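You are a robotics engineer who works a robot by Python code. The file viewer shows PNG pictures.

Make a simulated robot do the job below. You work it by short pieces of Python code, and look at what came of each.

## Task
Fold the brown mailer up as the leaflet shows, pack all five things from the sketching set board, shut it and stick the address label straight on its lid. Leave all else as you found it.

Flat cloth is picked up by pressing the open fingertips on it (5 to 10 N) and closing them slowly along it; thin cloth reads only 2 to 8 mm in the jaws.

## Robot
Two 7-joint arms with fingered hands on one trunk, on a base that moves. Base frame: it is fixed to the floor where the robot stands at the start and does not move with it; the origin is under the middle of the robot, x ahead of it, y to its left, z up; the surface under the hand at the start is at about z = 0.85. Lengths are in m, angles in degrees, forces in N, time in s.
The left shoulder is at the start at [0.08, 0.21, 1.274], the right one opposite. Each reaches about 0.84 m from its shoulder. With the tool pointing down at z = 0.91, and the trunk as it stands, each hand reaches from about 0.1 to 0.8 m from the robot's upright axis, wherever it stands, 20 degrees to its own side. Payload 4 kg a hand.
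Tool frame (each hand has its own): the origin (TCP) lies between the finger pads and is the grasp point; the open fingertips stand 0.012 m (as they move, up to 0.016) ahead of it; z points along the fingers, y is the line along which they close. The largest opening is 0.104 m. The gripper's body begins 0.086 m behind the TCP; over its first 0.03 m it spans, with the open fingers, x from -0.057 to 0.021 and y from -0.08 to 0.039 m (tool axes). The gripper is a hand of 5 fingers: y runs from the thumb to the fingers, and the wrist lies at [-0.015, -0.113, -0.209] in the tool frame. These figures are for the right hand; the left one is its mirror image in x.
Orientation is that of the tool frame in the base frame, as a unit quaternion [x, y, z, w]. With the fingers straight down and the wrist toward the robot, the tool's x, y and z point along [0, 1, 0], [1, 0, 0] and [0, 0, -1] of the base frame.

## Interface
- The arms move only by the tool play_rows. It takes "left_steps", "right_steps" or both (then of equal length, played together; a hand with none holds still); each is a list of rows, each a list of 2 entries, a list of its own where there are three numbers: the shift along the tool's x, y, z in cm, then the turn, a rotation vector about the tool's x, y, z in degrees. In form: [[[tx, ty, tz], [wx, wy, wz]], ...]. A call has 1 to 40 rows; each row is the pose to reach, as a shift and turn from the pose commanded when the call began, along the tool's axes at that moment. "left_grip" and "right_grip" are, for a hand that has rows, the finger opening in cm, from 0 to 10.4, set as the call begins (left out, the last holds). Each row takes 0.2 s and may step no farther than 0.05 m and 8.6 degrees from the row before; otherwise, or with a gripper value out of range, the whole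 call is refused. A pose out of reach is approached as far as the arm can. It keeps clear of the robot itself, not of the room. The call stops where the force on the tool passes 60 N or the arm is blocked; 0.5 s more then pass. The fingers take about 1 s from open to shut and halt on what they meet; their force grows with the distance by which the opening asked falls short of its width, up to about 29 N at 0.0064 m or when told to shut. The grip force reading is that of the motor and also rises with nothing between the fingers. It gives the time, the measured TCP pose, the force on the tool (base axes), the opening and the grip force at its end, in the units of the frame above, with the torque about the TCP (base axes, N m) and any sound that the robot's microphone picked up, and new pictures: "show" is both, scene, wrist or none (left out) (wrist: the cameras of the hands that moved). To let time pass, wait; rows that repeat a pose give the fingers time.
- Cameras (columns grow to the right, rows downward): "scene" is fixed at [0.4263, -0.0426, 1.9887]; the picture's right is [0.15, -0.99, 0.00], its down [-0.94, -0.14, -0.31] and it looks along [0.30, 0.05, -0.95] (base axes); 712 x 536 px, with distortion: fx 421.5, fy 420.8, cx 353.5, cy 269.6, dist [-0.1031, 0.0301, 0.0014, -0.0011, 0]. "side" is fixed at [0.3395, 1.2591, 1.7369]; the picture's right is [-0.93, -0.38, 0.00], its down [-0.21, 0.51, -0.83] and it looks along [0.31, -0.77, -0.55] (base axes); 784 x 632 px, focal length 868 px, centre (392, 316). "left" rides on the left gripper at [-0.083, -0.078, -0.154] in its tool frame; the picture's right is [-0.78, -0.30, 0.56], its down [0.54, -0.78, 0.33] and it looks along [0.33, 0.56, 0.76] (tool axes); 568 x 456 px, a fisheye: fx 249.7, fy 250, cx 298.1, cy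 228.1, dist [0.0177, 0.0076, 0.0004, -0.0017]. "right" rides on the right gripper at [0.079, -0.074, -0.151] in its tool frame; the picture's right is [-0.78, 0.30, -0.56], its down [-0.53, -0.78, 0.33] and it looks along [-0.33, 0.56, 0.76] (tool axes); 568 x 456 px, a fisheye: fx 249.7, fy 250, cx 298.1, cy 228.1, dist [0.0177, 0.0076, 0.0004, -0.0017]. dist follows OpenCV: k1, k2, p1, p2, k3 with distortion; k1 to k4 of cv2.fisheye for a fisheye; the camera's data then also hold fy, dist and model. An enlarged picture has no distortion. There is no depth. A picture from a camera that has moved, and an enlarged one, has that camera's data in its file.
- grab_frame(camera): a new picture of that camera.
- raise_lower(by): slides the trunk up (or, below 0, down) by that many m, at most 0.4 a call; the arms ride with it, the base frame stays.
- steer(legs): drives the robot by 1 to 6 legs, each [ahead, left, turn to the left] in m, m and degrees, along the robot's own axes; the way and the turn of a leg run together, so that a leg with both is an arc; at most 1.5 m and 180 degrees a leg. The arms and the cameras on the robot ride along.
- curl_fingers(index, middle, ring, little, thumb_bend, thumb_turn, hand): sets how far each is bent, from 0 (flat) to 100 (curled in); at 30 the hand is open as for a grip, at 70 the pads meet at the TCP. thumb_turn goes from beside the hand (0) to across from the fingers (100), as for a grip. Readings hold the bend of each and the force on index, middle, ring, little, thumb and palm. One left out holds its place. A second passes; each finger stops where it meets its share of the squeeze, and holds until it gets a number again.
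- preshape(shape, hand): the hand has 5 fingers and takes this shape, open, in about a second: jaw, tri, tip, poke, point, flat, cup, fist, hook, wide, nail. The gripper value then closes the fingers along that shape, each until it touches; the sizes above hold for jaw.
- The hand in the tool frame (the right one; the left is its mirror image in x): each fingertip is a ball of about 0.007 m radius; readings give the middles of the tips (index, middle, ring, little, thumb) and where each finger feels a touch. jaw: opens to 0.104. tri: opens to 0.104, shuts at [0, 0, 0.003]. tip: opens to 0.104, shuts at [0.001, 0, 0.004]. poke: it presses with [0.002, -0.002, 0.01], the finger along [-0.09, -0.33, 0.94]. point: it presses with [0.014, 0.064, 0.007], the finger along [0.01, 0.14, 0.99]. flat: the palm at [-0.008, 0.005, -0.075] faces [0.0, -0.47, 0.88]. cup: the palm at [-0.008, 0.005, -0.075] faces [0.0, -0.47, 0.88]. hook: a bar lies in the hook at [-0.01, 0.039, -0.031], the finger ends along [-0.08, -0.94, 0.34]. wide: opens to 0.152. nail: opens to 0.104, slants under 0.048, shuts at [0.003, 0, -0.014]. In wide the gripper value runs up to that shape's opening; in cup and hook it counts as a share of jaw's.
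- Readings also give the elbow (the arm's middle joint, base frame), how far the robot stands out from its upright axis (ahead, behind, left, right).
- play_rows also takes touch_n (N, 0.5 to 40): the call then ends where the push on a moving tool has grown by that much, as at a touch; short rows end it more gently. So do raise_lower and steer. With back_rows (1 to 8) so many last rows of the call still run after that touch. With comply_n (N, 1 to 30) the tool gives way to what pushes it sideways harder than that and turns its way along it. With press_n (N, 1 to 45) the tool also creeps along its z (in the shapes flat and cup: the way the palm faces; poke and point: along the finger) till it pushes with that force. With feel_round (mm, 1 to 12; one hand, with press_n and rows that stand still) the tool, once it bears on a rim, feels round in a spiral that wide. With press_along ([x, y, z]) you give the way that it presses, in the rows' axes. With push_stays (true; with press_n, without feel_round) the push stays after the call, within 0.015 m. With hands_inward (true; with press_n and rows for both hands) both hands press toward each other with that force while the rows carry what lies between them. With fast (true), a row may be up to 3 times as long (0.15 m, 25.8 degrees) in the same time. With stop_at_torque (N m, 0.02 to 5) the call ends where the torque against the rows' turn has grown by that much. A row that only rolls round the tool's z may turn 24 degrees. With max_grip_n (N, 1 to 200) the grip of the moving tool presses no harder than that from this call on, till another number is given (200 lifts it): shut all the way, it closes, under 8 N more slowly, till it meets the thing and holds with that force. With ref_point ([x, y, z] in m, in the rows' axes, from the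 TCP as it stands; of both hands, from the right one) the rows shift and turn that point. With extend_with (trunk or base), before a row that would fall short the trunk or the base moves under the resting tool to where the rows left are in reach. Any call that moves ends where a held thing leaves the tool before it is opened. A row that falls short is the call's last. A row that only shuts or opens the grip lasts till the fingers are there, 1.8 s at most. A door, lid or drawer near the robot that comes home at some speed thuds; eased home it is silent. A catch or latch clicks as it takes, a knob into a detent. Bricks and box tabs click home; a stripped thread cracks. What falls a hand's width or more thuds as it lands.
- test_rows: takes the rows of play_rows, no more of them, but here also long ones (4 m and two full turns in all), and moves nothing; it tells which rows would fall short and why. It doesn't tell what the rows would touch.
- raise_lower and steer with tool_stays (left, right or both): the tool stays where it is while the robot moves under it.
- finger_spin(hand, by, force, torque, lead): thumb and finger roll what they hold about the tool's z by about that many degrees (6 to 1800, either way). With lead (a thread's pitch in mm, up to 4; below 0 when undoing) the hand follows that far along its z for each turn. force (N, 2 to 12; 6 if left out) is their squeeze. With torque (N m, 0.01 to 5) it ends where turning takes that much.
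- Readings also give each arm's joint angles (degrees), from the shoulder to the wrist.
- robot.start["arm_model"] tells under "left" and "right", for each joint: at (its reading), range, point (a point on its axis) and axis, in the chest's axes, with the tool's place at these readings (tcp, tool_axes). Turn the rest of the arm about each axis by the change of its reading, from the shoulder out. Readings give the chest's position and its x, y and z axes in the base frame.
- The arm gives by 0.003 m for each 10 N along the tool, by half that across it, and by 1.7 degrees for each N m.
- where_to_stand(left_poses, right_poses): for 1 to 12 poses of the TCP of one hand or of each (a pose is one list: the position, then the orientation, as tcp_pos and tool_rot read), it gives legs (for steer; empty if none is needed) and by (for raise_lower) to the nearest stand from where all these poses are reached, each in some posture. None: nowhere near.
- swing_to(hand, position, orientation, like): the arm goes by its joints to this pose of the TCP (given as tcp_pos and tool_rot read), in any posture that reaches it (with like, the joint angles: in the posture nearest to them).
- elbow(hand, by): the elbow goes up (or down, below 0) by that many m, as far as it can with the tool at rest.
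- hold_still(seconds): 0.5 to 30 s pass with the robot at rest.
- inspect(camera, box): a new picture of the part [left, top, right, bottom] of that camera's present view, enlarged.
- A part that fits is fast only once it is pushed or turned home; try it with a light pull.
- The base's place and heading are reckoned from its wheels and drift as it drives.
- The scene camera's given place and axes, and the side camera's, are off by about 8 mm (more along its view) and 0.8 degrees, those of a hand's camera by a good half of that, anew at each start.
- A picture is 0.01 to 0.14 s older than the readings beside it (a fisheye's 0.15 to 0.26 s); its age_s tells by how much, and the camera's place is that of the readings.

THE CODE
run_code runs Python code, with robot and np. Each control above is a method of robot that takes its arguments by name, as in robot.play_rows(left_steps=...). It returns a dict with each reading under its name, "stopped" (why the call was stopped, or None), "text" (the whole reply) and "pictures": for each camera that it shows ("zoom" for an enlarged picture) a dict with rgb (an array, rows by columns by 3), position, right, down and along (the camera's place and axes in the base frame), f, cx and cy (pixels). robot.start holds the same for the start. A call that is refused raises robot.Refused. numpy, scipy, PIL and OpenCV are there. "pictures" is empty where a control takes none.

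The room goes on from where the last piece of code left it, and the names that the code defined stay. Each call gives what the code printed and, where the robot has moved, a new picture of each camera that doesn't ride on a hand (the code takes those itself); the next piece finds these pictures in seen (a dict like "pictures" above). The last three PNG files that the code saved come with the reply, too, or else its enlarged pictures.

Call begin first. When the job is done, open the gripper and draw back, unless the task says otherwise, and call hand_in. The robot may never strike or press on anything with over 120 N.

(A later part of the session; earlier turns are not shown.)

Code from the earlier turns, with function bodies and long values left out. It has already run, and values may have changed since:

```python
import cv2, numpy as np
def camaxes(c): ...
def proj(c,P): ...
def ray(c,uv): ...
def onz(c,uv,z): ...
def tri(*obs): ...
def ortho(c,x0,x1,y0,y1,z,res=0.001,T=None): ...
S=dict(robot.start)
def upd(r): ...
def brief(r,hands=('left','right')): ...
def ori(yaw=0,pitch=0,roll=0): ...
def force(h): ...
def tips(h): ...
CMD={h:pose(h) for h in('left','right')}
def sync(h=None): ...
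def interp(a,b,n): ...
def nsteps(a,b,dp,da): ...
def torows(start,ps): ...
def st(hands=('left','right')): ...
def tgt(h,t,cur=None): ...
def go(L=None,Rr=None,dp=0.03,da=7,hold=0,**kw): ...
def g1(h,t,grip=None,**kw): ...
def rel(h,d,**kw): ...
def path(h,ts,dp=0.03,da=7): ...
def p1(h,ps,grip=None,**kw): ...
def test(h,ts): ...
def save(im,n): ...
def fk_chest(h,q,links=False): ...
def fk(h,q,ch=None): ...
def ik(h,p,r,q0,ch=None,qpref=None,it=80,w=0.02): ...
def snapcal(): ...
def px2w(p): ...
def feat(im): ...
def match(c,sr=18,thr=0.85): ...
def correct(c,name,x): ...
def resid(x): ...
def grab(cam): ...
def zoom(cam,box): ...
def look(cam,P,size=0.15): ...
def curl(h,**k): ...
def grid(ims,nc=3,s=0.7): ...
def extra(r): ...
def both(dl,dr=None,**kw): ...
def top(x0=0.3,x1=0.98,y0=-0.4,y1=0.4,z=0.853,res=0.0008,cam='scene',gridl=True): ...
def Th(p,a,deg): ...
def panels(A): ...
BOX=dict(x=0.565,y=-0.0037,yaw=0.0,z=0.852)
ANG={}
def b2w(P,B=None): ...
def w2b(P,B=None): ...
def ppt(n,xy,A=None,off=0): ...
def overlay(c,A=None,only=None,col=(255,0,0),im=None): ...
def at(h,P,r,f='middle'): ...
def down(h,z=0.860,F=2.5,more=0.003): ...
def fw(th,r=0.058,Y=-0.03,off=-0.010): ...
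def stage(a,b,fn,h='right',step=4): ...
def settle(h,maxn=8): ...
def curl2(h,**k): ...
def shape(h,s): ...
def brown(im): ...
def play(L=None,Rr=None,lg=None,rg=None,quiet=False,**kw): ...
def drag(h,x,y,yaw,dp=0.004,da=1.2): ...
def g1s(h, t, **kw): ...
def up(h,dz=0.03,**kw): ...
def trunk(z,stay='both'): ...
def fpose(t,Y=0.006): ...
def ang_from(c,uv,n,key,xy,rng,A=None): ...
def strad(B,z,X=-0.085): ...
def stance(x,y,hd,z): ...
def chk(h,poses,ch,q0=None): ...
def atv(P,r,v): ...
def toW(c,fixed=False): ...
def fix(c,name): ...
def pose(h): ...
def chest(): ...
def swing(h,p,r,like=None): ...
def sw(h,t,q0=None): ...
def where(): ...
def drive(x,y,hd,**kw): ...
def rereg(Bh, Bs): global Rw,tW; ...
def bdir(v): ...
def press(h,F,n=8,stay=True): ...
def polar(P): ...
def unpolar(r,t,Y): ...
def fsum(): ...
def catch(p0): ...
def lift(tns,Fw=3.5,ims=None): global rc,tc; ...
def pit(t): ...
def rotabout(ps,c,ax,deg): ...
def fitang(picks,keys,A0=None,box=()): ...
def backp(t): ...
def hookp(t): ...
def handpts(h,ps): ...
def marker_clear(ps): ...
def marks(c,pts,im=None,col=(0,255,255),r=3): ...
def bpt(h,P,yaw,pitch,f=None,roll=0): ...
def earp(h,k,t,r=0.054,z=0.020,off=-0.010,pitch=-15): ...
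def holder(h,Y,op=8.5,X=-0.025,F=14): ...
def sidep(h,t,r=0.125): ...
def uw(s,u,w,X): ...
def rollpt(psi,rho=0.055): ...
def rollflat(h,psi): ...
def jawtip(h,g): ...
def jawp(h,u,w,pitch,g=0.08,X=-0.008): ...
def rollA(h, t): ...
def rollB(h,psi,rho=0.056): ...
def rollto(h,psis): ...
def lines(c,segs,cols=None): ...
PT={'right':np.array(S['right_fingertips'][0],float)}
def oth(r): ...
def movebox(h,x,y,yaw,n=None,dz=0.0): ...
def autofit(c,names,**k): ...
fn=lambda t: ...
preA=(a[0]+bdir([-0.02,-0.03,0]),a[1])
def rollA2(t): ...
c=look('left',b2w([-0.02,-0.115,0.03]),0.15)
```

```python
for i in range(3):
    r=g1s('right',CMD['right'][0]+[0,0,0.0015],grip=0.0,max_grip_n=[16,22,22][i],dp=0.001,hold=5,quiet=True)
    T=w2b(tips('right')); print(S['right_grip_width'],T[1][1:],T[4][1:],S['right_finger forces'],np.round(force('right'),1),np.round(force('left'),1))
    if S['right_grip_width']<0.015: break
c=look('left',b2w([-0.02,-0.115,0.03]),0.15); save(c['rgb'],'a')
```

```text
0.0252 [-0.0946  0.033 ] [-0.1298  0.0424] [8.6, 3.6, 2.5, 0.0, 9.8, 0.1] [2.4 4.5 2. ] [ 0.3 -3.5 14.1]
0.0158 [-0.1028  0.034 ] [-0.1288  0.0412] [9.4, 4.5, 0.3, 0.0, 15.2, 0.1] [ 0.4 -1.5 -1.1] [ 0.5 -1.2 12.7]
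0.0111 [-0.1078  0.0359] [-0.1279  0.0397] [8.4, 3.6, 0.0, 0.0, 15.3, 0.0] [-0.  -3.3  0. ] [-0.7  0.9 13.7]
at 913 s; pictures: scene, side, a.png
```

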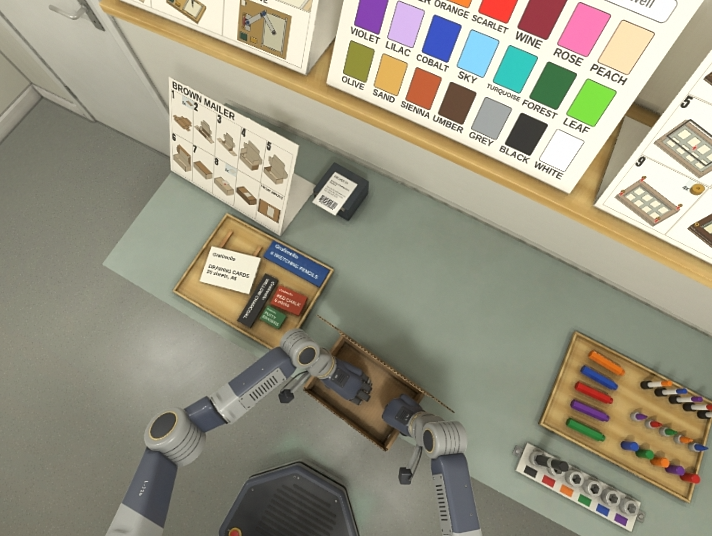

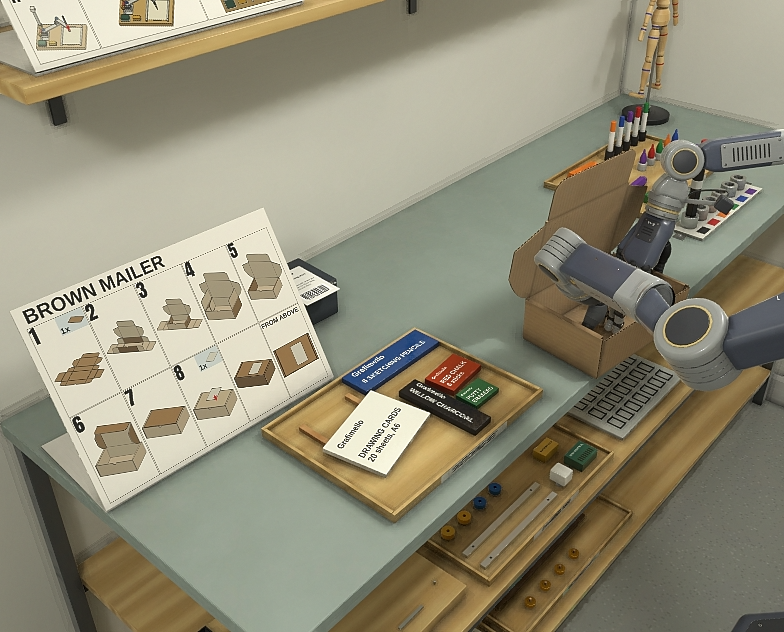

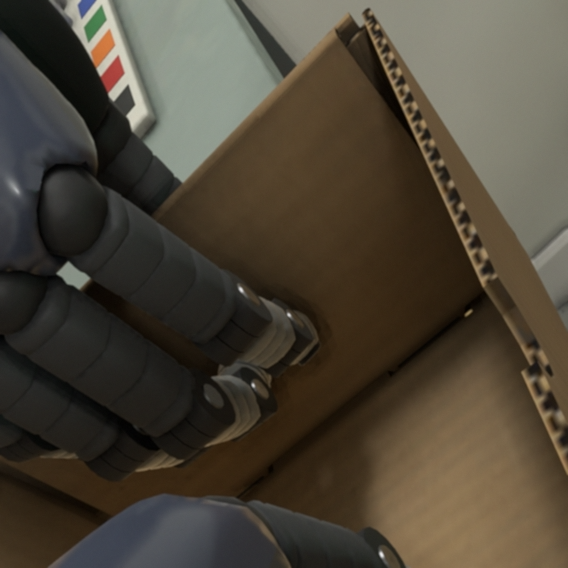

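```python
def rep(h):
    T=w2b(tips(h)); print(S[h+'_grip_width'],T[1],T[4],S[h+'_finger forces'],np.round(force(h),1))
r=g1s('right',CMD['right'][0]+bdir([0,-0.002,0]),grip=0.0,max_grip_n=27,dp=0.001,hold=5,quiet=True); rep('right')
r=g1s('right',CMD['right'][0]+[0,0,-0.003],dp=0.001,hold=4,quiet=True); rep('right')
c=look('left',b2w([-0.02,-0.115,0.01]),0.1); save(c['rgb'],'a')
```

```text
0.0086 [ 0.     -0.1098  0.0357] [-0.0105 -0.1287  0.0402] [12.6, 6.0, 1.0, 0.0, 20.8, 0.0] [-1.1 -1.3 -0.3]
0.0081 [ 0.0017 -0.1092  0.0366] [-0.0098 -0.1285  0.0406] [14.4, 6.3, 0.7, 0.0, 22.2, 0.1] [-0.3 -1.   5.1]
at 916 s; pictures: scene, side, a.png
```

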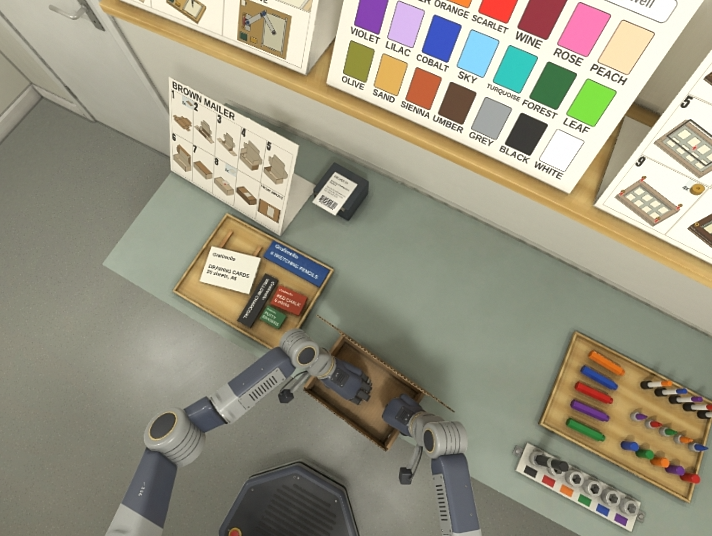

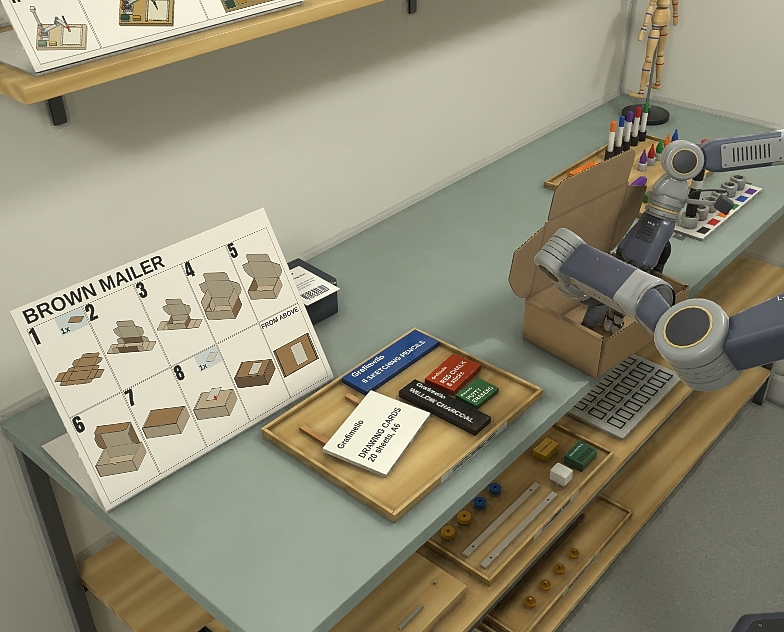

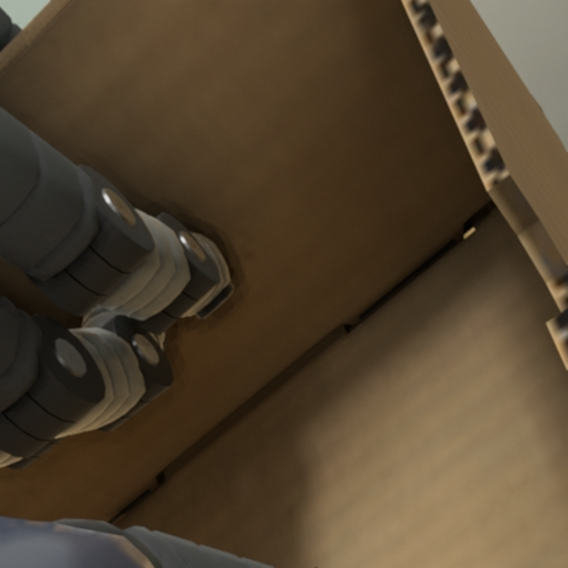

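```python
st()
g1s('right',CMD['right'],grip=1.9,hold=5,quiet=True); rep('right')
g1s('right',(b2w([0.010,-0.1195,0.028]),ori(BOX['yaw']+90,-14)),dp=0.003,da=2,hold=1); rep('right')
g1s('right',CMD['right'],grip=0.0,hold=10,max_grip_n=8); rep('right')
up('left',0.02,dp=0.004); up('left',0.10)
shape('left','point'); PT['left']=np.array(S['left_fingertips'][0],float)
rP=ori(BOX['yaw']-35,8)
t0=at('left',b2w([-0.075,-0.07,0.14]),rP,PT['left']); t1=at('left',b2w([-0.042,-0.116,0.100]),rP,PT['left'])
print(chk('left',[t0,t1],None,S['left_joint angles']))
g1('left',t0); g1('left',t1,dp=0.012,touch_n=4)
print(w2b(tips('left'))[0]); rep('right')
c=look('scene',b2w([-0.03,-0.1,0.08]),0.2); save(c['rgb'],'a')
c=look('right',b2w([-0.045,-0.118,0.08]),0.12); save(c['rgb'],'b')
```

```text
left p [0.4455 0.1411 0.8642] ypr [-94.8   0.9   0.5] err [0.5 0.4 0.3] F [ 0.5 -0.6 15.8] w 0.0854 ff [0.1, 7.1, 0.0, 0.1, 8.1, 0.0] j [16.2, 60.5, -65.3, 41.8, 90.5, -73.7, -81.5]
  right p [ 0.4362 -0.0262  0.8929] ypr [ 82.9 -14.4  -0. ] err [0.7 1.4 2. ] F [-0.3 -1.   5.1] w 0.0081 ff [14.4, 6.3, 0.7, 0.0, 22.2, 0.1] j [24.2, 74.8, -92.8, 56.6, 97.3, -65.3, -54.9]
  >> heard: click, click, click, click
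0.0189 [ 0.0018 -0.1037  0.0341] [-0.0089 -0.1352  0.0428] [0.1, 0.0, 0.0, 0.0, 0.0, 0.0] [-0.1 -1.2 -0.2]
  right p [ 0.4569 -0.0278  0.8805] ypr [ 82.9 -14.   -0.1] err [1.1 2.2 0.5] F [ 0.1 -0.1  0.3] w 0.0189 ff [0.0, 0.0, 0.0, 0.0, 0.1, 0.0] j [21.0, 73.3, -90.9, 48.9, 97.9, -65.6, -60.0]
0.0189 [ 0.0217 -0.1025  0.0214] [ 0.0111 -0.1341  0.0296] [0.0, 0.0, 0.0, 0.0, 0.1, 0.0] [ 0.1 -0.1  0.3]
  right p [ 0.457  -0.0275  0.8807] ypr [ 82.9 -14.   -0.2] err [1.1 2.4 0.7] F [-0.7  0.2 -0.7] w 0.006 ff [4.7, 1.7, 1.7, 0.0, 7.2, 0.0] j [21.0, 73.3, -90.9, 48.9, 98.0, -65.7, -60.1]
0.006 [ 0.0219 -0.1068  0.0224] [ 0.0109 -0.1286  0.0279] [4.7, 1.7, 1.7, 0.0, 7.2, 0.0] [-0.7  0.2 -0.7]
  !! resync left [ 0.6  1.4 -7. ] 0.4
left [29.0, 100.0, 100.0, 100.0, 98.0, 87.0] [[-0.0137, 0.0619, 0.0005], [0.0099, -0.007, -0.0576], [0.0247, -0.0095, -0.0626], [0.0366, -0.0102, -0.0666], [-0.0179, 0.0307, -0.027]]
[(np.float64(0.0), np.float64(39.0), array([ 35.,  50., -77., 108.,  38., -68.,  19.]), array([0.13, 0.44, 1.06])), (np.float64(0.0), np.float64(52.0), array([ 23.,  48., -76.,  95.,  33., -62.,  21.]), array([0.15, 0.4 , 1.05]))]
  left p [0.3397 0.0796 0.9828] ypr [-42.1   8.1   0.1] err [-1.6 -1.4 -1.1] F [0.9 0.1 0.5] w 0.0004 ff [0.0, 0.1, 0.0, 0.0, 0.0, 0.0] j [34.6, 47.9, -76.3, 108.8, 37.0, -69.5, 18.6]
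  left p [0.367  0.0302 0.9437] ypr [-42.    8.   -0.1] err [-1.4 -1.1 -0.2] F [-0.6 -0.8  0.6] w 0.0004 ff [0.1, 0.0, 0.0, 0.1, 0.1, 0.0] j [23.3, 47.9, -75.7, 96.2, 32.2, -62.2, 21.7]
[-0.0431 -0.1171  0.0999]
0.0049 [ 0.0213 -0.1091  0.0215] [ 0.0103 -0.131   0.027 ] [4.4, 1.1, 2.0, 0.0, 7.2, 0.0] [1.  0.2 1.8]
at 938 s; pictures: scene, side, a.png, b.png
```

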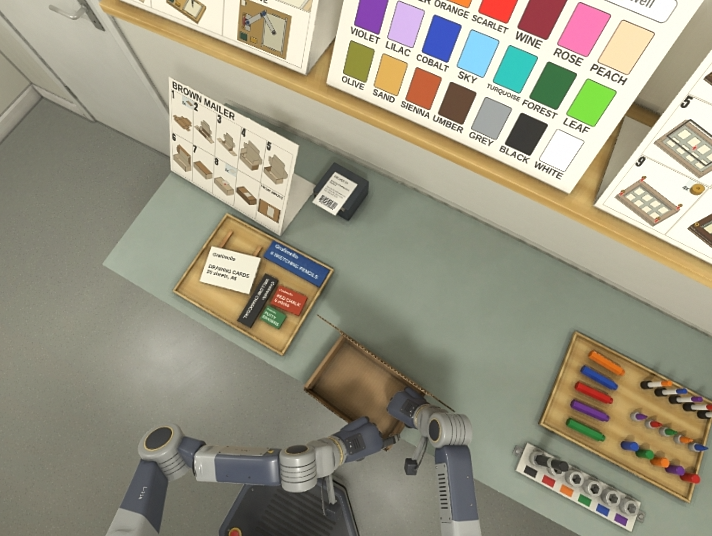

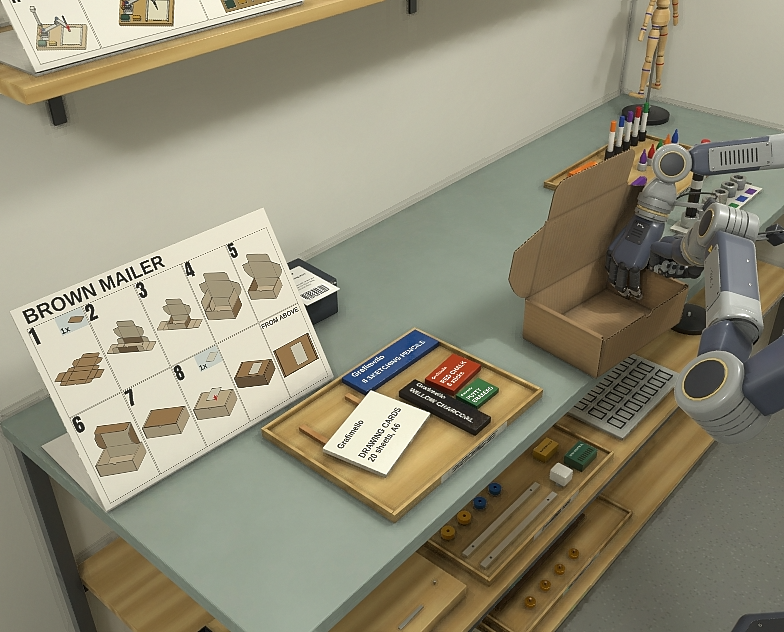

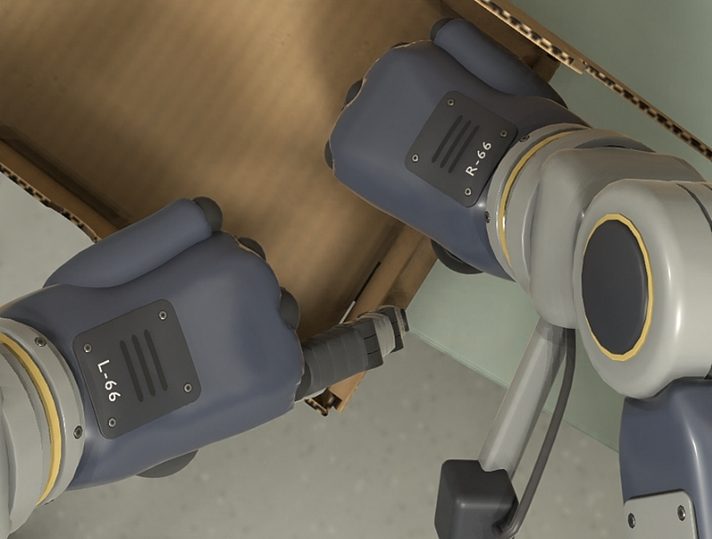

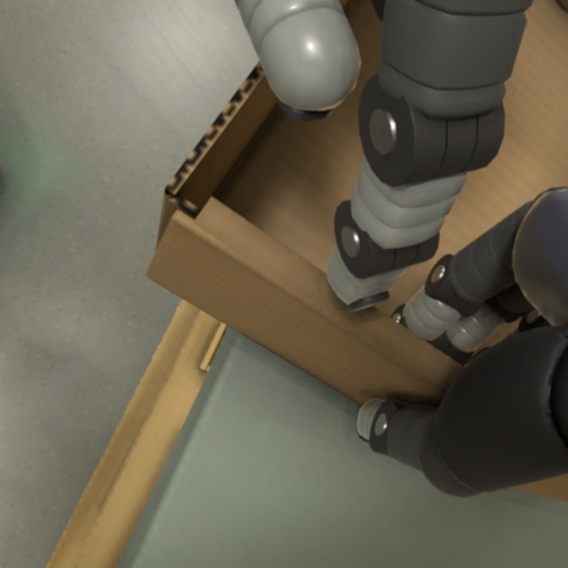

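```python
g1('left',at('left',b2w([-0.036,-0.1155,0.096]),rP,PT['left']),dp=0.005,hold=1,quiet=True)
rel('left',[0,0,-0.012],dp=0.002,touch_n=3)
r=press('left',12,n=8,stay=False); print(w2b(tips('left'))[0])
up('left',0.012,dp=0.003); up('left',0.03)
g1('left',(b2w([-0.06,0.06,0.18]),ori(BOX['yaw']-70,5)))
g1s('right',CMD['right'],grip=4.0,hold=6,quiet=True); rep('right')
up('right',0.10)
c=look('left',b2w([0.0,-0.115,0.03]),0.22); save(c['rgb'],'a')
c=look('scene',b2w([0,0,0.04]),0.4); save(overlay(c,dict(ANG,sR=90,pR=90,iR=90,efR=90,ebR=90)),'b')
c=look('right',b2w([0.0,0.115,0.03]),0.22); save(c['rgb'],'c')
```

```text
left p [0.3729 0.0296 0.929 ] ypr [-42.    8.1  -0.1] err [-1.5 -1.4  1.1] F [-0.1  0.8  0.7] w 0.0004 ff [1.5, 0.0, 0.1, 0.2, 0.0, 0.0] j [23.5, 46.5, -76.3, 93.8, 31.5, -59.5, 20.3]
  left p [0.3731 0.0296 0.923 ] ypr [-42.1  10.   -0.3] err [0. 0. 0.] F [-3.1  2.1 12. ] w 0.0004 ff [11.7, 0.1, 0.0, 0.0, 0.0, 0.0] j [24.8, 44.6, -77.0, 93.8, 30.2, -56.7, 19.5]
[-0.0356 -0.1183  0.0821]
  !! resync left [ 1.5 -1.4 -6. ] 1.9
  left p [0.4076 0.1589 1.0316] ypr [-77.2   5.1  -0.1] err [-1.   2.  -0.4] F [-0.1  0.9 -0.2] w 0.0002 ff [0.0, 0.0, 0.0, 0.1, 0.0, 0.0] j [34.4, 66.1, -62.9, 79.0, 87.8, -77.7, -42.0]
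0.04 [ 0.0206 -0.093   0.0183] [ 0.0086 -0.1463  0.032 ] [0.0, 0.0, 0.0, 0.0, 0.0, 0.1] [ 0.2 -1.4  0.4]
at 952 s; pictures: scene, side, a.png, b.png, c.png
```

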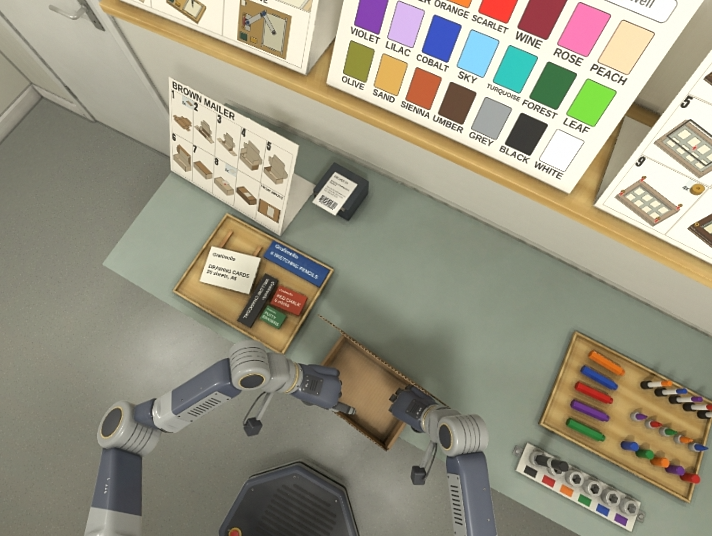

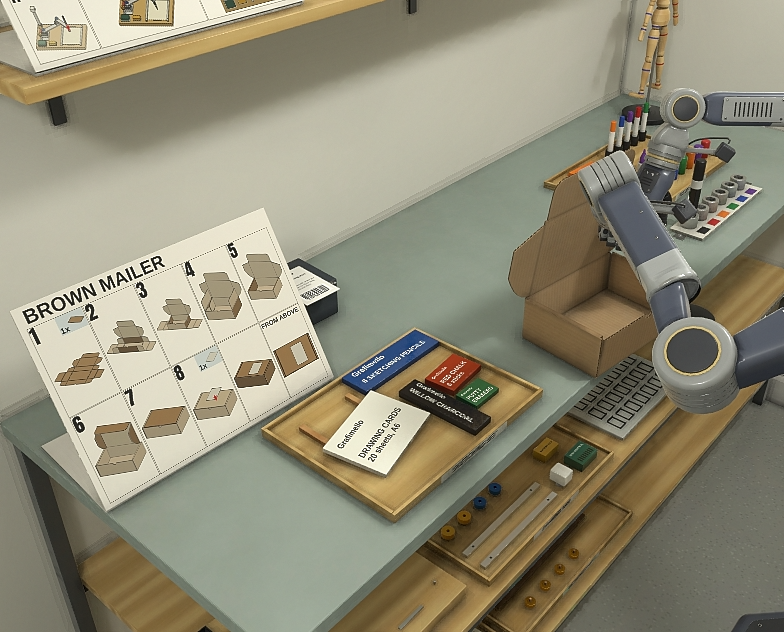

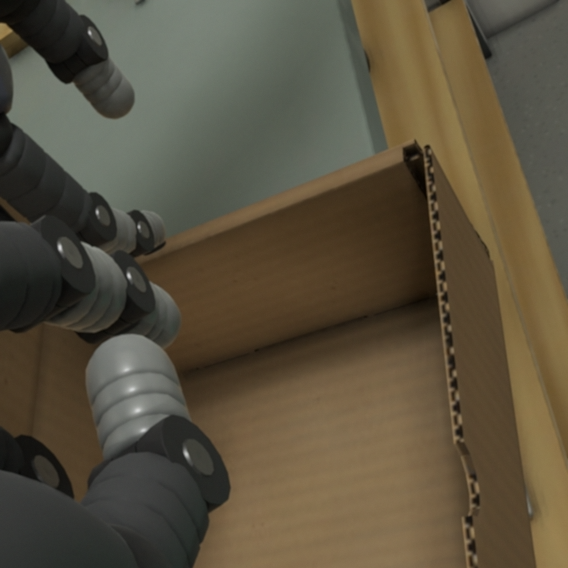

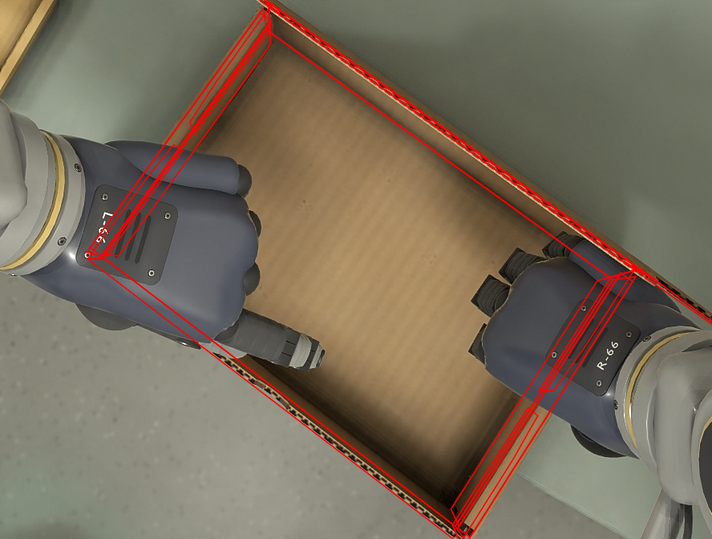

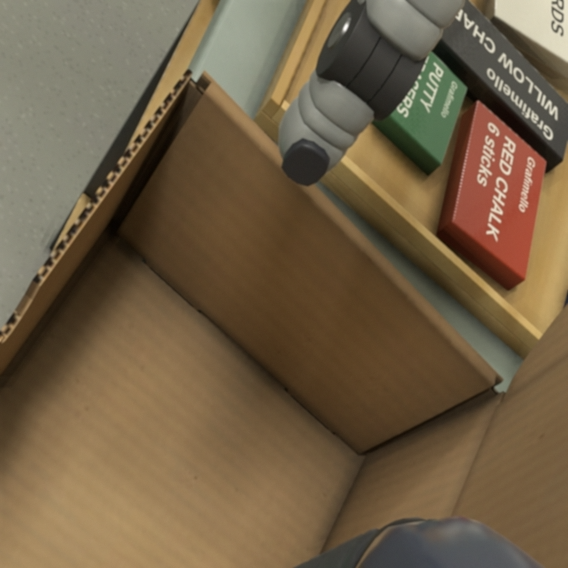

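```python
ANG.update(sR=90,pR=90,iR=90,efR=90,ebR=90)
shape('left','jaw')
def wallp(h,z=0.052,X=-0.02,pitch=-8,out=0.0):
    s=1 if h=='left' else -1
    return (b2w([X,s*(0.120+out),z]),ori(BOX['yaw']-s*90,pitch))
go(L=wallp('left',0.125),Rr=wallp('right',0.125),lg=4.5,rg=4.5)
drive(-0.03,0.06,0,tool_stays='both')
go(L=wallp('left',0.125),Rr=wallp('right',0.125),quiet=True)
go(L=wallp('left'),Rr=wallp('right'),dp=0.01,touch_n=4)
go(L=wallp('left'),Rr=wallp('right'),lg=0.0,rg=0.0,hold=12,max_grip_n=8)
def movebox2(x,y,yaw):
    c0=np.array([BOX['x'],BOX['y'],0.852]); c1=np.array([x,y,0.852]); da=yaw-BOX['yaw']
    n=int(max(np.linalg.norm(c1-c0)/0.007,abs(da)/1.2,2)); P={}
    for h in ('left','right'):
        P[h]=[]
        for i in range(1,n+1):
            q=rotabout(CMD[h],c0,[0,0,1],da*i/n); P[h].append((q[0]+(c1-c0)*i/n,q[1]))
        P[h]+=[P[h][-1]]*2
    r=play(P['left'],P['right']); BOX.update(x=x,y=y,yaw=yaw); return r
movebox2(0.515,0.06,0.0)
go(L=CMD['left'],Rr=CMD['right'],lg=4,rg=4,hold=6,quiet=True)
c=look('scene',b2w([0,0,0.04]),0.4); save(overlay(c,ANG),'b')
```

```text
left [30.0, 30.0, 30.0, 31.0, 34.0, 97.0] [[-0.0064, 0.059, 0.0028], [0.0107, 0.0584, 0.0044], [0.0269, 0.0591, -0.0004], [0.043, 0.0574, -0.0193], [0.0001, -0.0587, 0.0027]]
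  left p [0.4555 0.2126 0.9776] ypr [-97.   -8.   -0.1] err [-0.2  1.1  0.6] F [ 0.3  0.3 -0.2] w 0.0445 ff [0.0, 0.0, 0.0, 0.0, 0.0, 0.1] j [23.1, 72.9, -65.6, 50.3, 89.1, -88.6, -73.9]
  right p [ 0.426  -0.0271  0.978 ] ypr [83.  -8.1  0.3] err [ 0.  -0.4  1. ] F [-0.4 -0.4 -0.4] w 0.0443 ff [0.0, 0.0, 0.1, 0.1, 0.0, 0.1] j [31.5, 79.8, -85.8, 67.1, 101.3, -70.9, -51.6]
at [-0.03   0.06  -0.165  1.254]
  left p [0.456  0.2108 0.9021] ypr [-97.   -8.   -0.1] err [ 0.3 -0.6 -1.9] F [0.2 0.1 0.2] w 0.0448 ff [0.0, 0.1, 0.0, 0.0, 0.1, 0.1] j [40.7, 56.9, -73.1, 75.3, 80.7, -85.0, -69.0]
  right p [ 0.4264 -0.0263  0.9026] ypr [82.9 -7.8 -0. ] err [ 0.4  0.4 -1.4] F [ 0.3 -0.4  0.4] w 0.0443 ff [0.0, 0.0, 0.1, 0.0, 0.0, 0.0] j [40.5, 70.9, -97.1, 87.9, 89.1, -58.8, -39.5]
  left p [0.4551 0.2109 0.9033] ypr [-97.3  -7.9  -0.1] err [-0.5 -0.6 -0.7] F [ 0.8 -4.5 -0.1] w 0.0037 ff [6.3, 1.8, 2.4, 1.3, 8.1, 0.0] j [40.7, 56.9, -73.0, 75.4, 80.8, -85.1, -69.1]
  right p [ 0.4264 -0.0256  0.9033] ypr [83.  -7.8 -0. ] err [ 0.4  1.1 -0.7] F [1.1 3.2 0. ] w 0.0062 ff [5.0, 3.6, 0.9, 0.8, 6.4, 0.0] j [40.4, 70.9, -97.0, 87.8, 89.2, -58.8, -39.6]
  left p [0.4962 0.178  0.904 ] ypr [-90.5  -7.8   0.1] err [ 1.2 -2.   0. ] F [-0.1 -4.  -0.4] w 0.003 ff [6.0, 1.9, 2.2, 1.4, 7.8, 0.0] j [32.2, 59.7, -71.0, 67.3, 80.6, -79.7, -63.2]
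  right p [ 0.4936 -0.0582  0.9029] ypr [90.2 -7.9  0.1] err [-1.4  1.8 -1.1] F [-0.4  2.9 -0.2] w 0.0063 ff [5.0, 3.5, 0.9, 0.9, 6.6, 0.0] j [33.8, 71.7, -90.2, 67.3, 98.6, -67.5, -62.5]
at 971 s; pictures: scene, side, b.png
```

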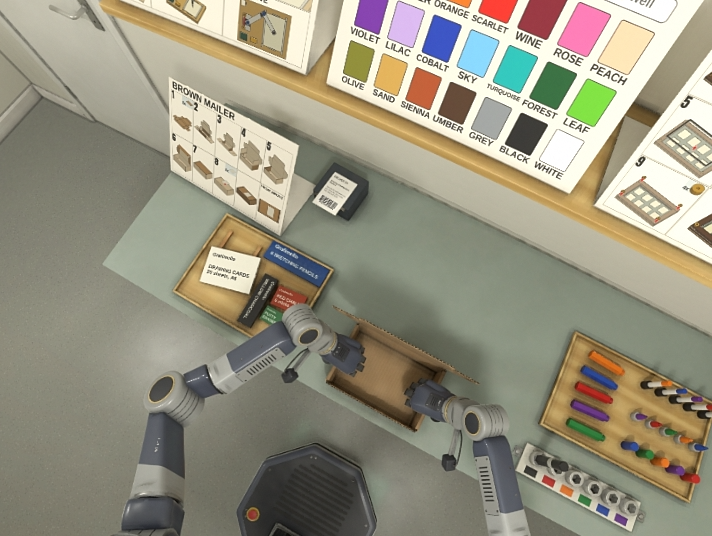

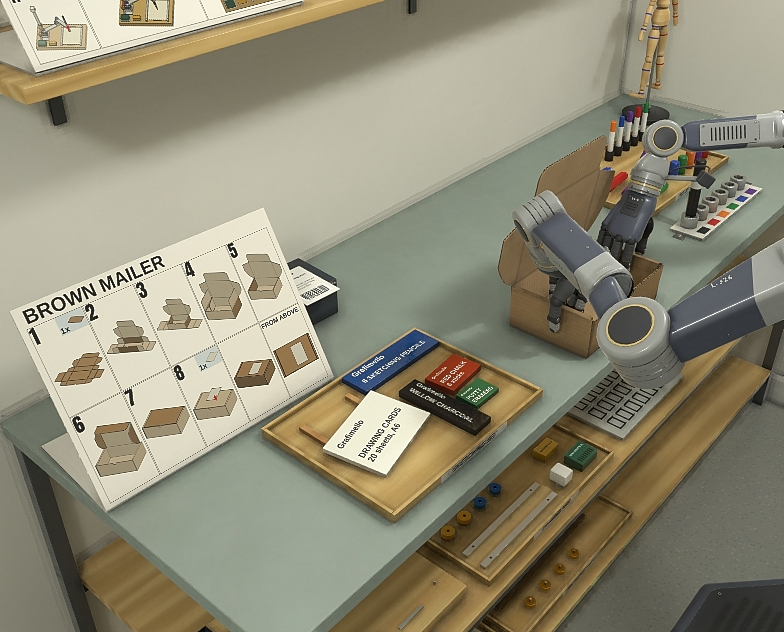

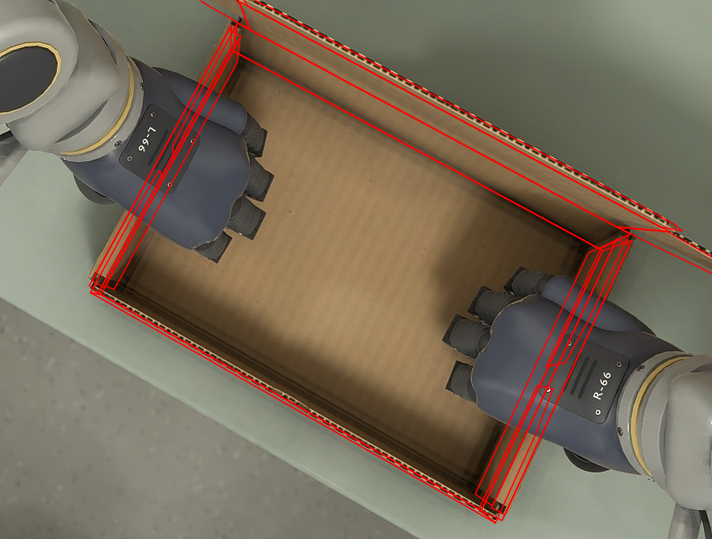

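```python
both([0,0,0.09],dp=0.015,quiet=True)
go(L=(np.array([0.33,0.25,1.06]),ori(-40,0)),Rr=(np.array([0.36,-0.14,1.06]),ori(50,0)))
BC=np.array([0.58,0.47,0.87])
cs=look('scene',BC,0.42); cd=look('side',BC,0.42)
save(cs['rgb'],'a'); save(cd['rgb'],'b')
```

```text
left p [0.3306 0.2492 1.0599] ypr [-40.   -0.    0.3] err [ 0.6 -0.8 -0.1] F [-0.1 -0.8 -0.9] w 0.0411 ff [0.1, 0.0, 0.0, 0.1, 0.0, 0.1] j [73.2, 55.2, -65.2, 130.6, 71.7, -92.3, 3.0]
  right p [ 0.3606 -0.1393  1.0594] ypr [50.1 -0.1 -0.1] err [ 0.6  0.7 -0.6] F [-0.   0.1  0. ] w 0.0389 ff [0.1, 0.1, 0.1, 0.0, 0.0, 0.1] j [77.9, 85.1, -83.2, 120.0, 94.8, -61.7, -9.6]
at 975 s; pictures: scene, side, a.png, b.png
```

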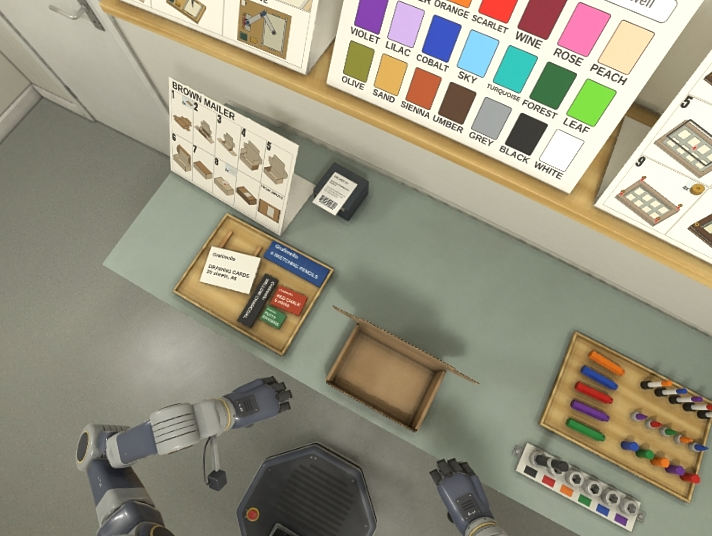

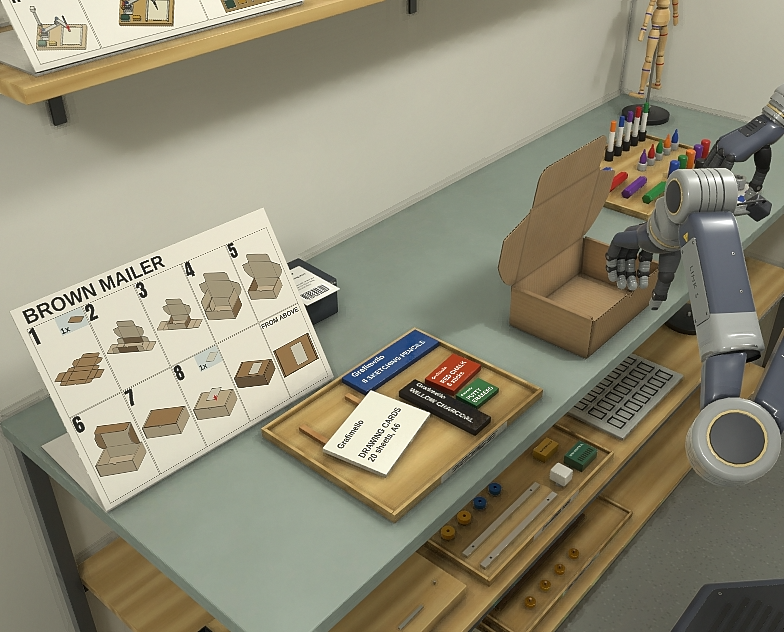

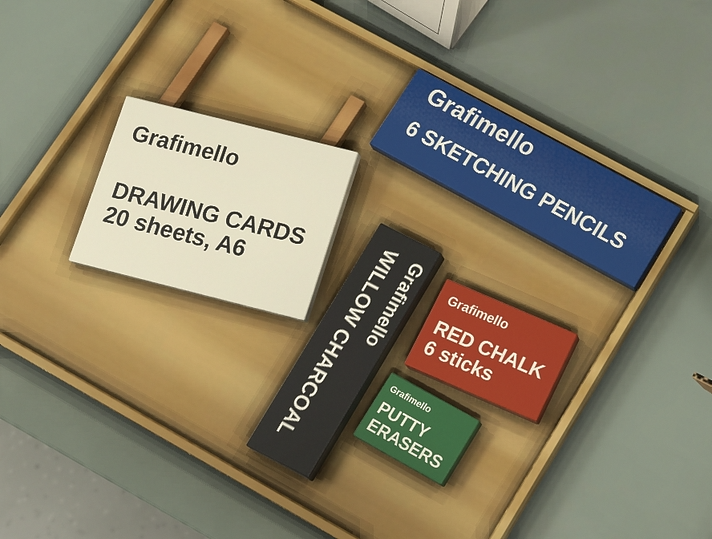

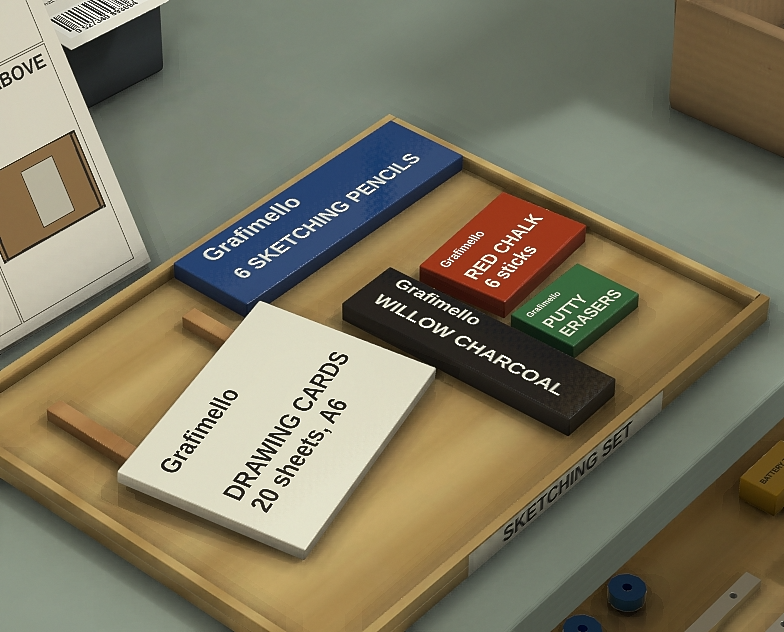

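```python
OBS={'cards':[((125,97),(118,470)),((358,152),(261,301)),((305,318),(436,368)),((70,262),(303,553))],
'pencils':[((415,69),(175,263)),((683,208),(390,121)),((635,287),(462,156)),((370,145),(244,305))],
'charcoal':[((381,224),(342,302)),((441,256),(390,267)),((310,478),(615,379)),((247,446),(570,419))],
'chalk':[((445,279),(420,267)),((577,329),(501,192)),((538,421),(586,222)),((406,367),(505,302))],
'erasers':[((396,371),(511,319)),((479,417),(578,263)),((443,484),(639,293)),((354,435),(573,345))],
'stick1':[((215,23),(47,410)),((227,30),(60,401))],'stick2':[((352,96),(183,314)),((364,101),(195,307))],
'rim':[((698,205),(391,115))]}
TH={}
for k,v in OBS.items():
    P=[tri((cs,a),(cd,b)) for a,b in v]; Q=np.array([p[0] for p in P]); print(k,np.round([p[1][0]*1000 for p in P],1)); print(Q)
    if len(Q)==4:
        z=Q[:,2].mean(); Q2=np.array([onz(cs,a,z) for a,b in v])
        e1=(Q2[0]-Q2[1]+Q2[3]-Q2[2])/2; e2=(Q2[0]-Q2[3]+Q2[1]-Q2[2])/2
        TH[k]=dict(c=Q2.mean(0),w=np.linalg.norm(e1),l=np.linalg.norm(e2),yaw=(np.degrees(np.arctan2(e2[1],e2[0]))+np.degrees(np.arctan2(e1[1],e1[0]))-90)/2)
        print('  ',TH[k])
# side faces for the heights
for k,i,uv in (('cards',3,(303,561)),('pencils',3,(244,318)),('charcoal',3,(569,435)),('chalk',3,(504,318)),('erasers',3,(573,359))):
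    P=tri((cs,OBS[k][i][0]),(cd,OBS[k][i][1]))[0]; print(k,'bottom',[ (z,np.round(proj(cd,[P[0],P[1],z]))) for z in (P[2],0.865,0.86,0.855)],uv)
save(top(0.42,0.75,0.29,0.72,z=0.872,res=0.0005),'a')
```

```text
cards [0.2 0.7 0.7 0.5]
[[0.6036 0.6535 0.8732]
 [0.6398 0.5103 0.8747]
 [0.5395 0.4852 0.8671]
 [0.5036 0.6284 0.862 ]]
   {'c': array([0.572 , 0.5694, 0.8692]), 'w': np.float64(0.14612336258559042), 'l': np.float64(0.10562511797969257), 'yaw': np.float64(15.455392406834846)}
pencils [0.4 0.3 0.  0.9]
[[0.7029 0.5109 0.8687]
 [0.7043 0.325  0.8659]
 [0.6485 0.3258 0.8664]
 [0.6502 0.5105 0.8658]]
   {'c': array([0.6765, 0.4181, 0.8667]), 'w': np.float64(0.1855215267415753), 'l': np.float64(0.055249944366638576), 'yaw': np.float64(0.35391659714483126)}
charcoal [0.3 0.6 0.2 0.2]
[[0.6101 0.4769 0.8687]
 [0.6106 0.4356 0.868 ]
 [0.4626 0.4318 0.8677]
 [0.4608 0.4731 0.8687]]
   {'c': array([0.5358, 0.4542, 0.8683]), 'w': np.float64(0.04161884904423256), 'l': np.float64(0.14846544093691097), 'yaw': np.float64(1.3306333300977755)}
chalk [0.4 1.2 0.3 0.8]
[[0.5988 0.4256 0.8685]
 [0.6089 0.3417 0.8686]
 [0.5526 0.3343 0.8699]
 [0.5441 0.4184 0.8677]]
   {'c': array([0.5762, 0.38  , 0.8687]), 'w': np.float64(0.08393562965421854), 'l': np.float64(0.057226385242850696), 'yaw': np.float64(7.404612897643624)}
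erasers [0.9 1.3 0.  0.3]
[[0.5383 0.4229 0.8625]
 [0.5373 0.3651 0.8673]
 [0.4957 0.3638 0.8665]
 [0.4956 0.4233 0.8673]]
   {'c': array([0.5171, 0.394 , 0.8659]), 'w': np.float64(0.058012572781256794), 'l': np.float64(0.04313714851479379), 'yaw': np.float64(0.33546936112112746)}
stick1 [0.  0.1]
[[0.6719 0.6376 0.863 ]
 [0.6716 0.6284 0.8632]]
stick2 [0.2 0.5]
[[0.6712 0.537  0.865 ]
 [0.6713 0.5285 0.8649]]
rim [0.9]
[[0.71   0.318  0.8643]]
cards bottom [(np.float64(0.8620050694231084), array([304., 554.])), (0.865, array([304., 549.])), (0.86, array([304., 557.])), (0.855, array([304., 564.]))] (303, 561)
pencils bottom [(np.float64(0.8658416289250117), array([245., 306.])), (0.865, array([245., 307.])), (0.86, array([246., 314.])), (0.855, array([246., 322.]))] (244, 318)
charcoal bottom [(np.float64(0.8687118847320938), array([570., 419.])), (0.865, array([570., 425.])), (0.86, array([569., 432.])), (0.855, array([569., 440.]))] (569, 435)
chalk bottom [(np.float64(0.86771451458596), array([506., 303.])), (0.865, array([506., 307.])), (0.86, array([506., 314.])), (0.855, array([506., 321.]))] (504, 318)
erasers bottom [(np.float64(0.8672674957292107), array([573., 345.])), (0.865, array([573., 349.])), (0.86, array([573., 356.])), (0.855, array([572., 363.]))] (573, 359)
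at 975 s; pictures: a.png
```

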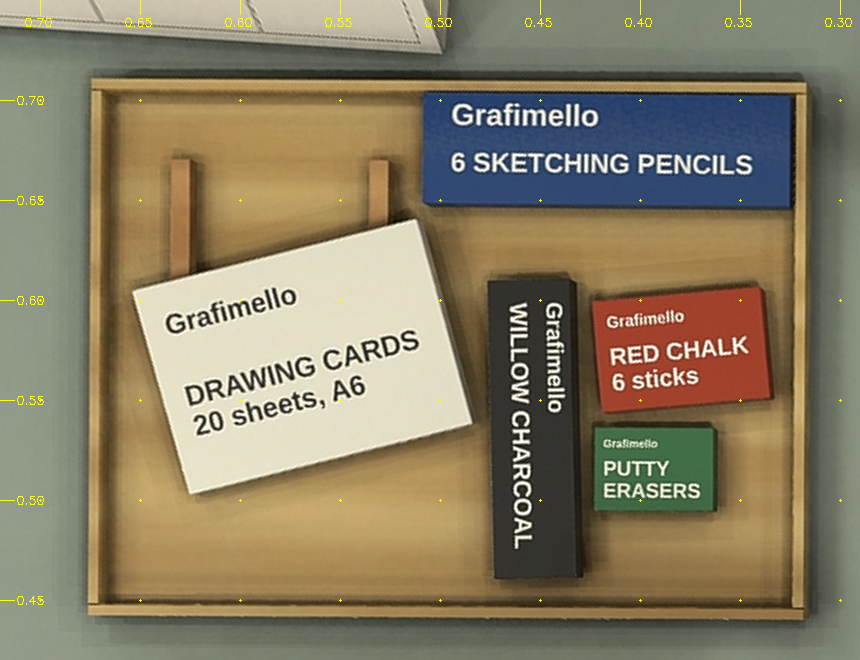

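```python
cp,cm=chest()
for stn in ((-0.02,0.24,0,1.30),(0.02,0.24,0,1.30),(-0.05,0.22,0,1.33)):
    ch=stance(*stn)
    P=[(np.array([0.572,0.569,0.87]),ori(14.5,4)),(np.array([0.55,0.3,1.0]),ori(0,0)),(np.array([0.515,0.06,1.0]),ori(0,0)),(np.array([0.515,0.06,0.865]),ori(0,0)),(np.array([0.52,0.39,0.87]),ori(-90,0)),(np.array([0.65,0.42,0.87]),ori(0,0))]
    print(stn,[(int(a[0]),int(a[1])) for a in chk('left',P,ch)])
sw('right',(np.array([0.27,-0.33,1.08]),ori(10,10)))
trunk(1.31)
drive(-0.02,0.24,0)
shape('left','wide')
g1('left',CMD['left'],grip=10.5,hold=6,quiet=True); settle('left'); print(S['left_grip_width'],S['left_fingertips'])
g1('left',CMD['left'],grip=12.2,hold=6,quiet=True); settle('left'); print(S['left_grip_width'],S['left_fingertips'])
print(ori(0,0,3).apply([0.028,0,0]))
```

```text
(-0.02, 0.24, 0, 1.3) [(0, 60), (0, 29), (0, 32), (0, 34), (0, 28), (0, 47)]
(0.02, 0.24, 0, 1.3) [(0, 58), (0, 26), (0, 27), (0, 45), (0, 24), (0, 58)]
(-0.05, 0.22, 0, 1.33) [(0, 56), (0, 37), (0, 39), (0, 23), (0, 26), (0, 28)]
ik [  96.   34.  -31.  126.   71. -111.  -22.] 0.0 elbow [ 0.0161 -0.3007  0.9957]
Traceback (most recent call last):
  File "code118", line 7, in <module>
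    sw('right',(np.array([0.27,-0.33,1.08]),ori(10,10)))
    ~~^^^^^^^^^^^^^^^^^^^^^^^^^^^^^^^^^^^^^^^^^^^^^^^^^^
  File "code37", line 24, in sw
    p,r=tgt(h,t); q,e1,e2,pts=ik(h,p,r,q0 or Q0[h]); print('ik',np.round(q),round(e1,4),'elbow',pts[3]); return swing(h,p,r,q)
                                                                                                                ~~~~~^^^^^^^^^
  File "code37", line 20, in swing
    rr=upd(robot.swing_to(**a)); extra(rr); CMD[h]=(np.array(p,float),r)
           ~~~~~~~~~~~~~~^^^^^
Refused: it found no way there; nothing moved
at 975 s; pictures: scene, side
```

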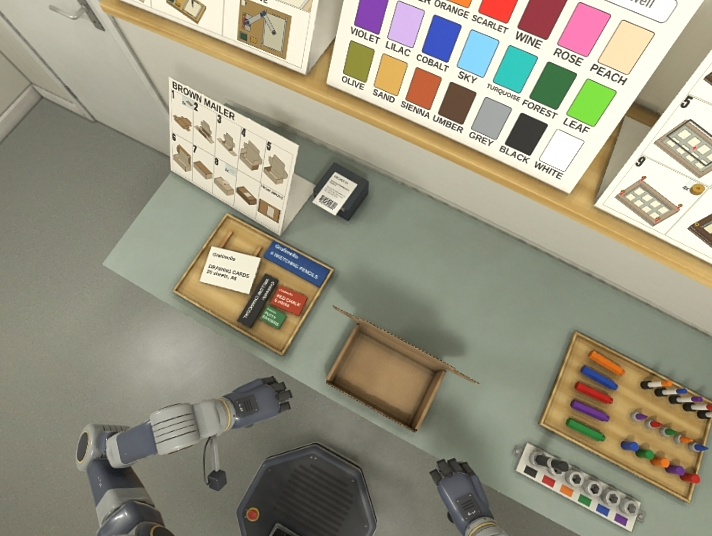

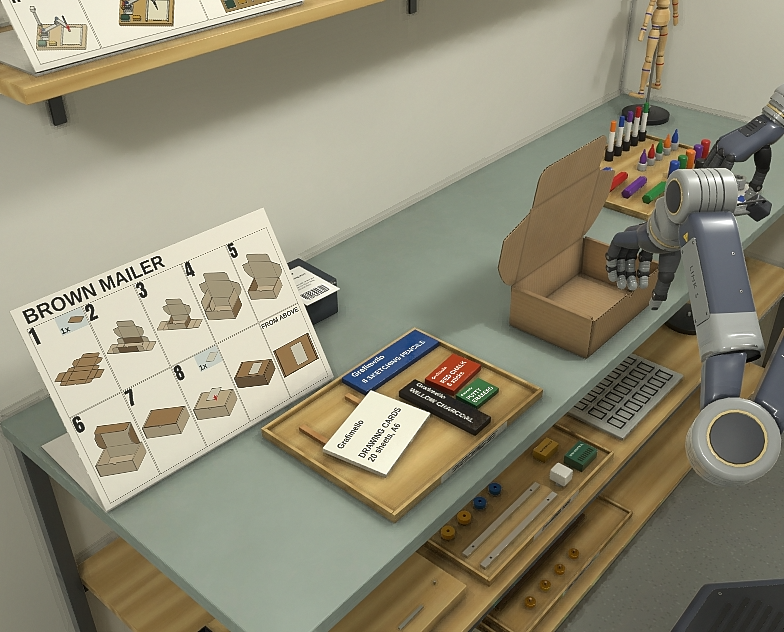

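```python
trunk(1.32)
drive(-0.02,0.24,0,tool_stays='right')
g1('right',(np.array([0.32,-0.2,1.02]),ori(10,10)))
shape('left','wide')
g1('left',CMD['left'],grip=10.5,hold=6,quiet=True); settle('left'); print(S['left_grip_width'],S['left_fingertips'])
g1('left',CMD['left'],grip=12.2,hold=6,quiet=True); settle('left'); print(S['left_grip_width'],S['left_fingertips'])
print(ori(0,0,3).apply([0.028,0,0]))
sw('left',(np.array([0.56,0.565,0.97]),ori(14.5,3.5)))
c=grab('left'); save(c,'a')
```

```text
chest [-0.0117, 0.0676, 1.3166]
at [-0.019  0.239 -0.245  1.318]
  right p [ 0.3206 -0.1998  1.0208] ypr [10.  10.   0.1] err [0.6 0.2 0.8] F [-0.3 -0.  -0.1] w 0.0395 ff [0.0, 0.1, 0.1, 0.1, 0.1, 0.0] j [92.4, 16.3, -30.4, 109.5, 53.1, -98.2, -51.4]
left [15.0, 16.0, 13.0, 0.0, 0.0, 100.0] [[-0.0062, 0.0817, -0.0132], [0.0108, 0.0826, -0.0133], [0.0272, 0.0845, -0.0168], [0.0449, 0.0771, -0.0362], [-0.0002, -0.0827, -0.0149]]
left [30.0, 30.0, 30.0, 29.0, 34.0, 97.0] [[-0.0062, 0.0596, 0.003], [0.01, 0.0601, 0.0035], [0.0268, 0.0603, 0.0003], [0.0435, 0.0587, -0.0212], [0.0009, -0.0606, 0.0009]]
0.1048 [[-0.0062, 0.0596, 0.003], [0.01, 0.0601, 0.0035], [0.0268, 0.0603, 0.0003], [0.0435, 0.0587, -0.0212], [0.0009, -0.0606, 0.0009]]
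left [26.0, 25.0, 24.0, 19.0, 2.0, 98.0] [[-0.006, 0.0678, -0.0028], [0.0114, 0.0673, -0.0028], [0.0262, 0.0686, -0.0047], [0.0426, 0.0662, -0.0253], [0.0003, -0.0682, -0.0029]]
0.1231 [[-0.006, 0.0678, -0.0028], [0.0114, 0.0673, -0.0028], [0.0262, 0.0686, -0.0047], [0.0426, 0.0662, -0.0253], [0.0003, -0.0682, -0.0029]]
[0.     0.028  0.0015]
ik [ 19.  27.  -5.  85.   1. -71.   1.] 0.0 elbow [0.1701 0.487  1.0418]
  left p [0.5618 0.5657 0.9712] ypr [14.4  3.5 -0.1] err [1.8 0.7 1.2] F [-0.9  0.8 -0.9] w 0.1231 ff [0.0, 0.0, 0.0, 0.0, 0.1, 0.0] j [18.9, 26.6, -4.7, 85.8, 1.8, -71.6, 0.9]
at 996 s; pictures: scene, side, a.png
```

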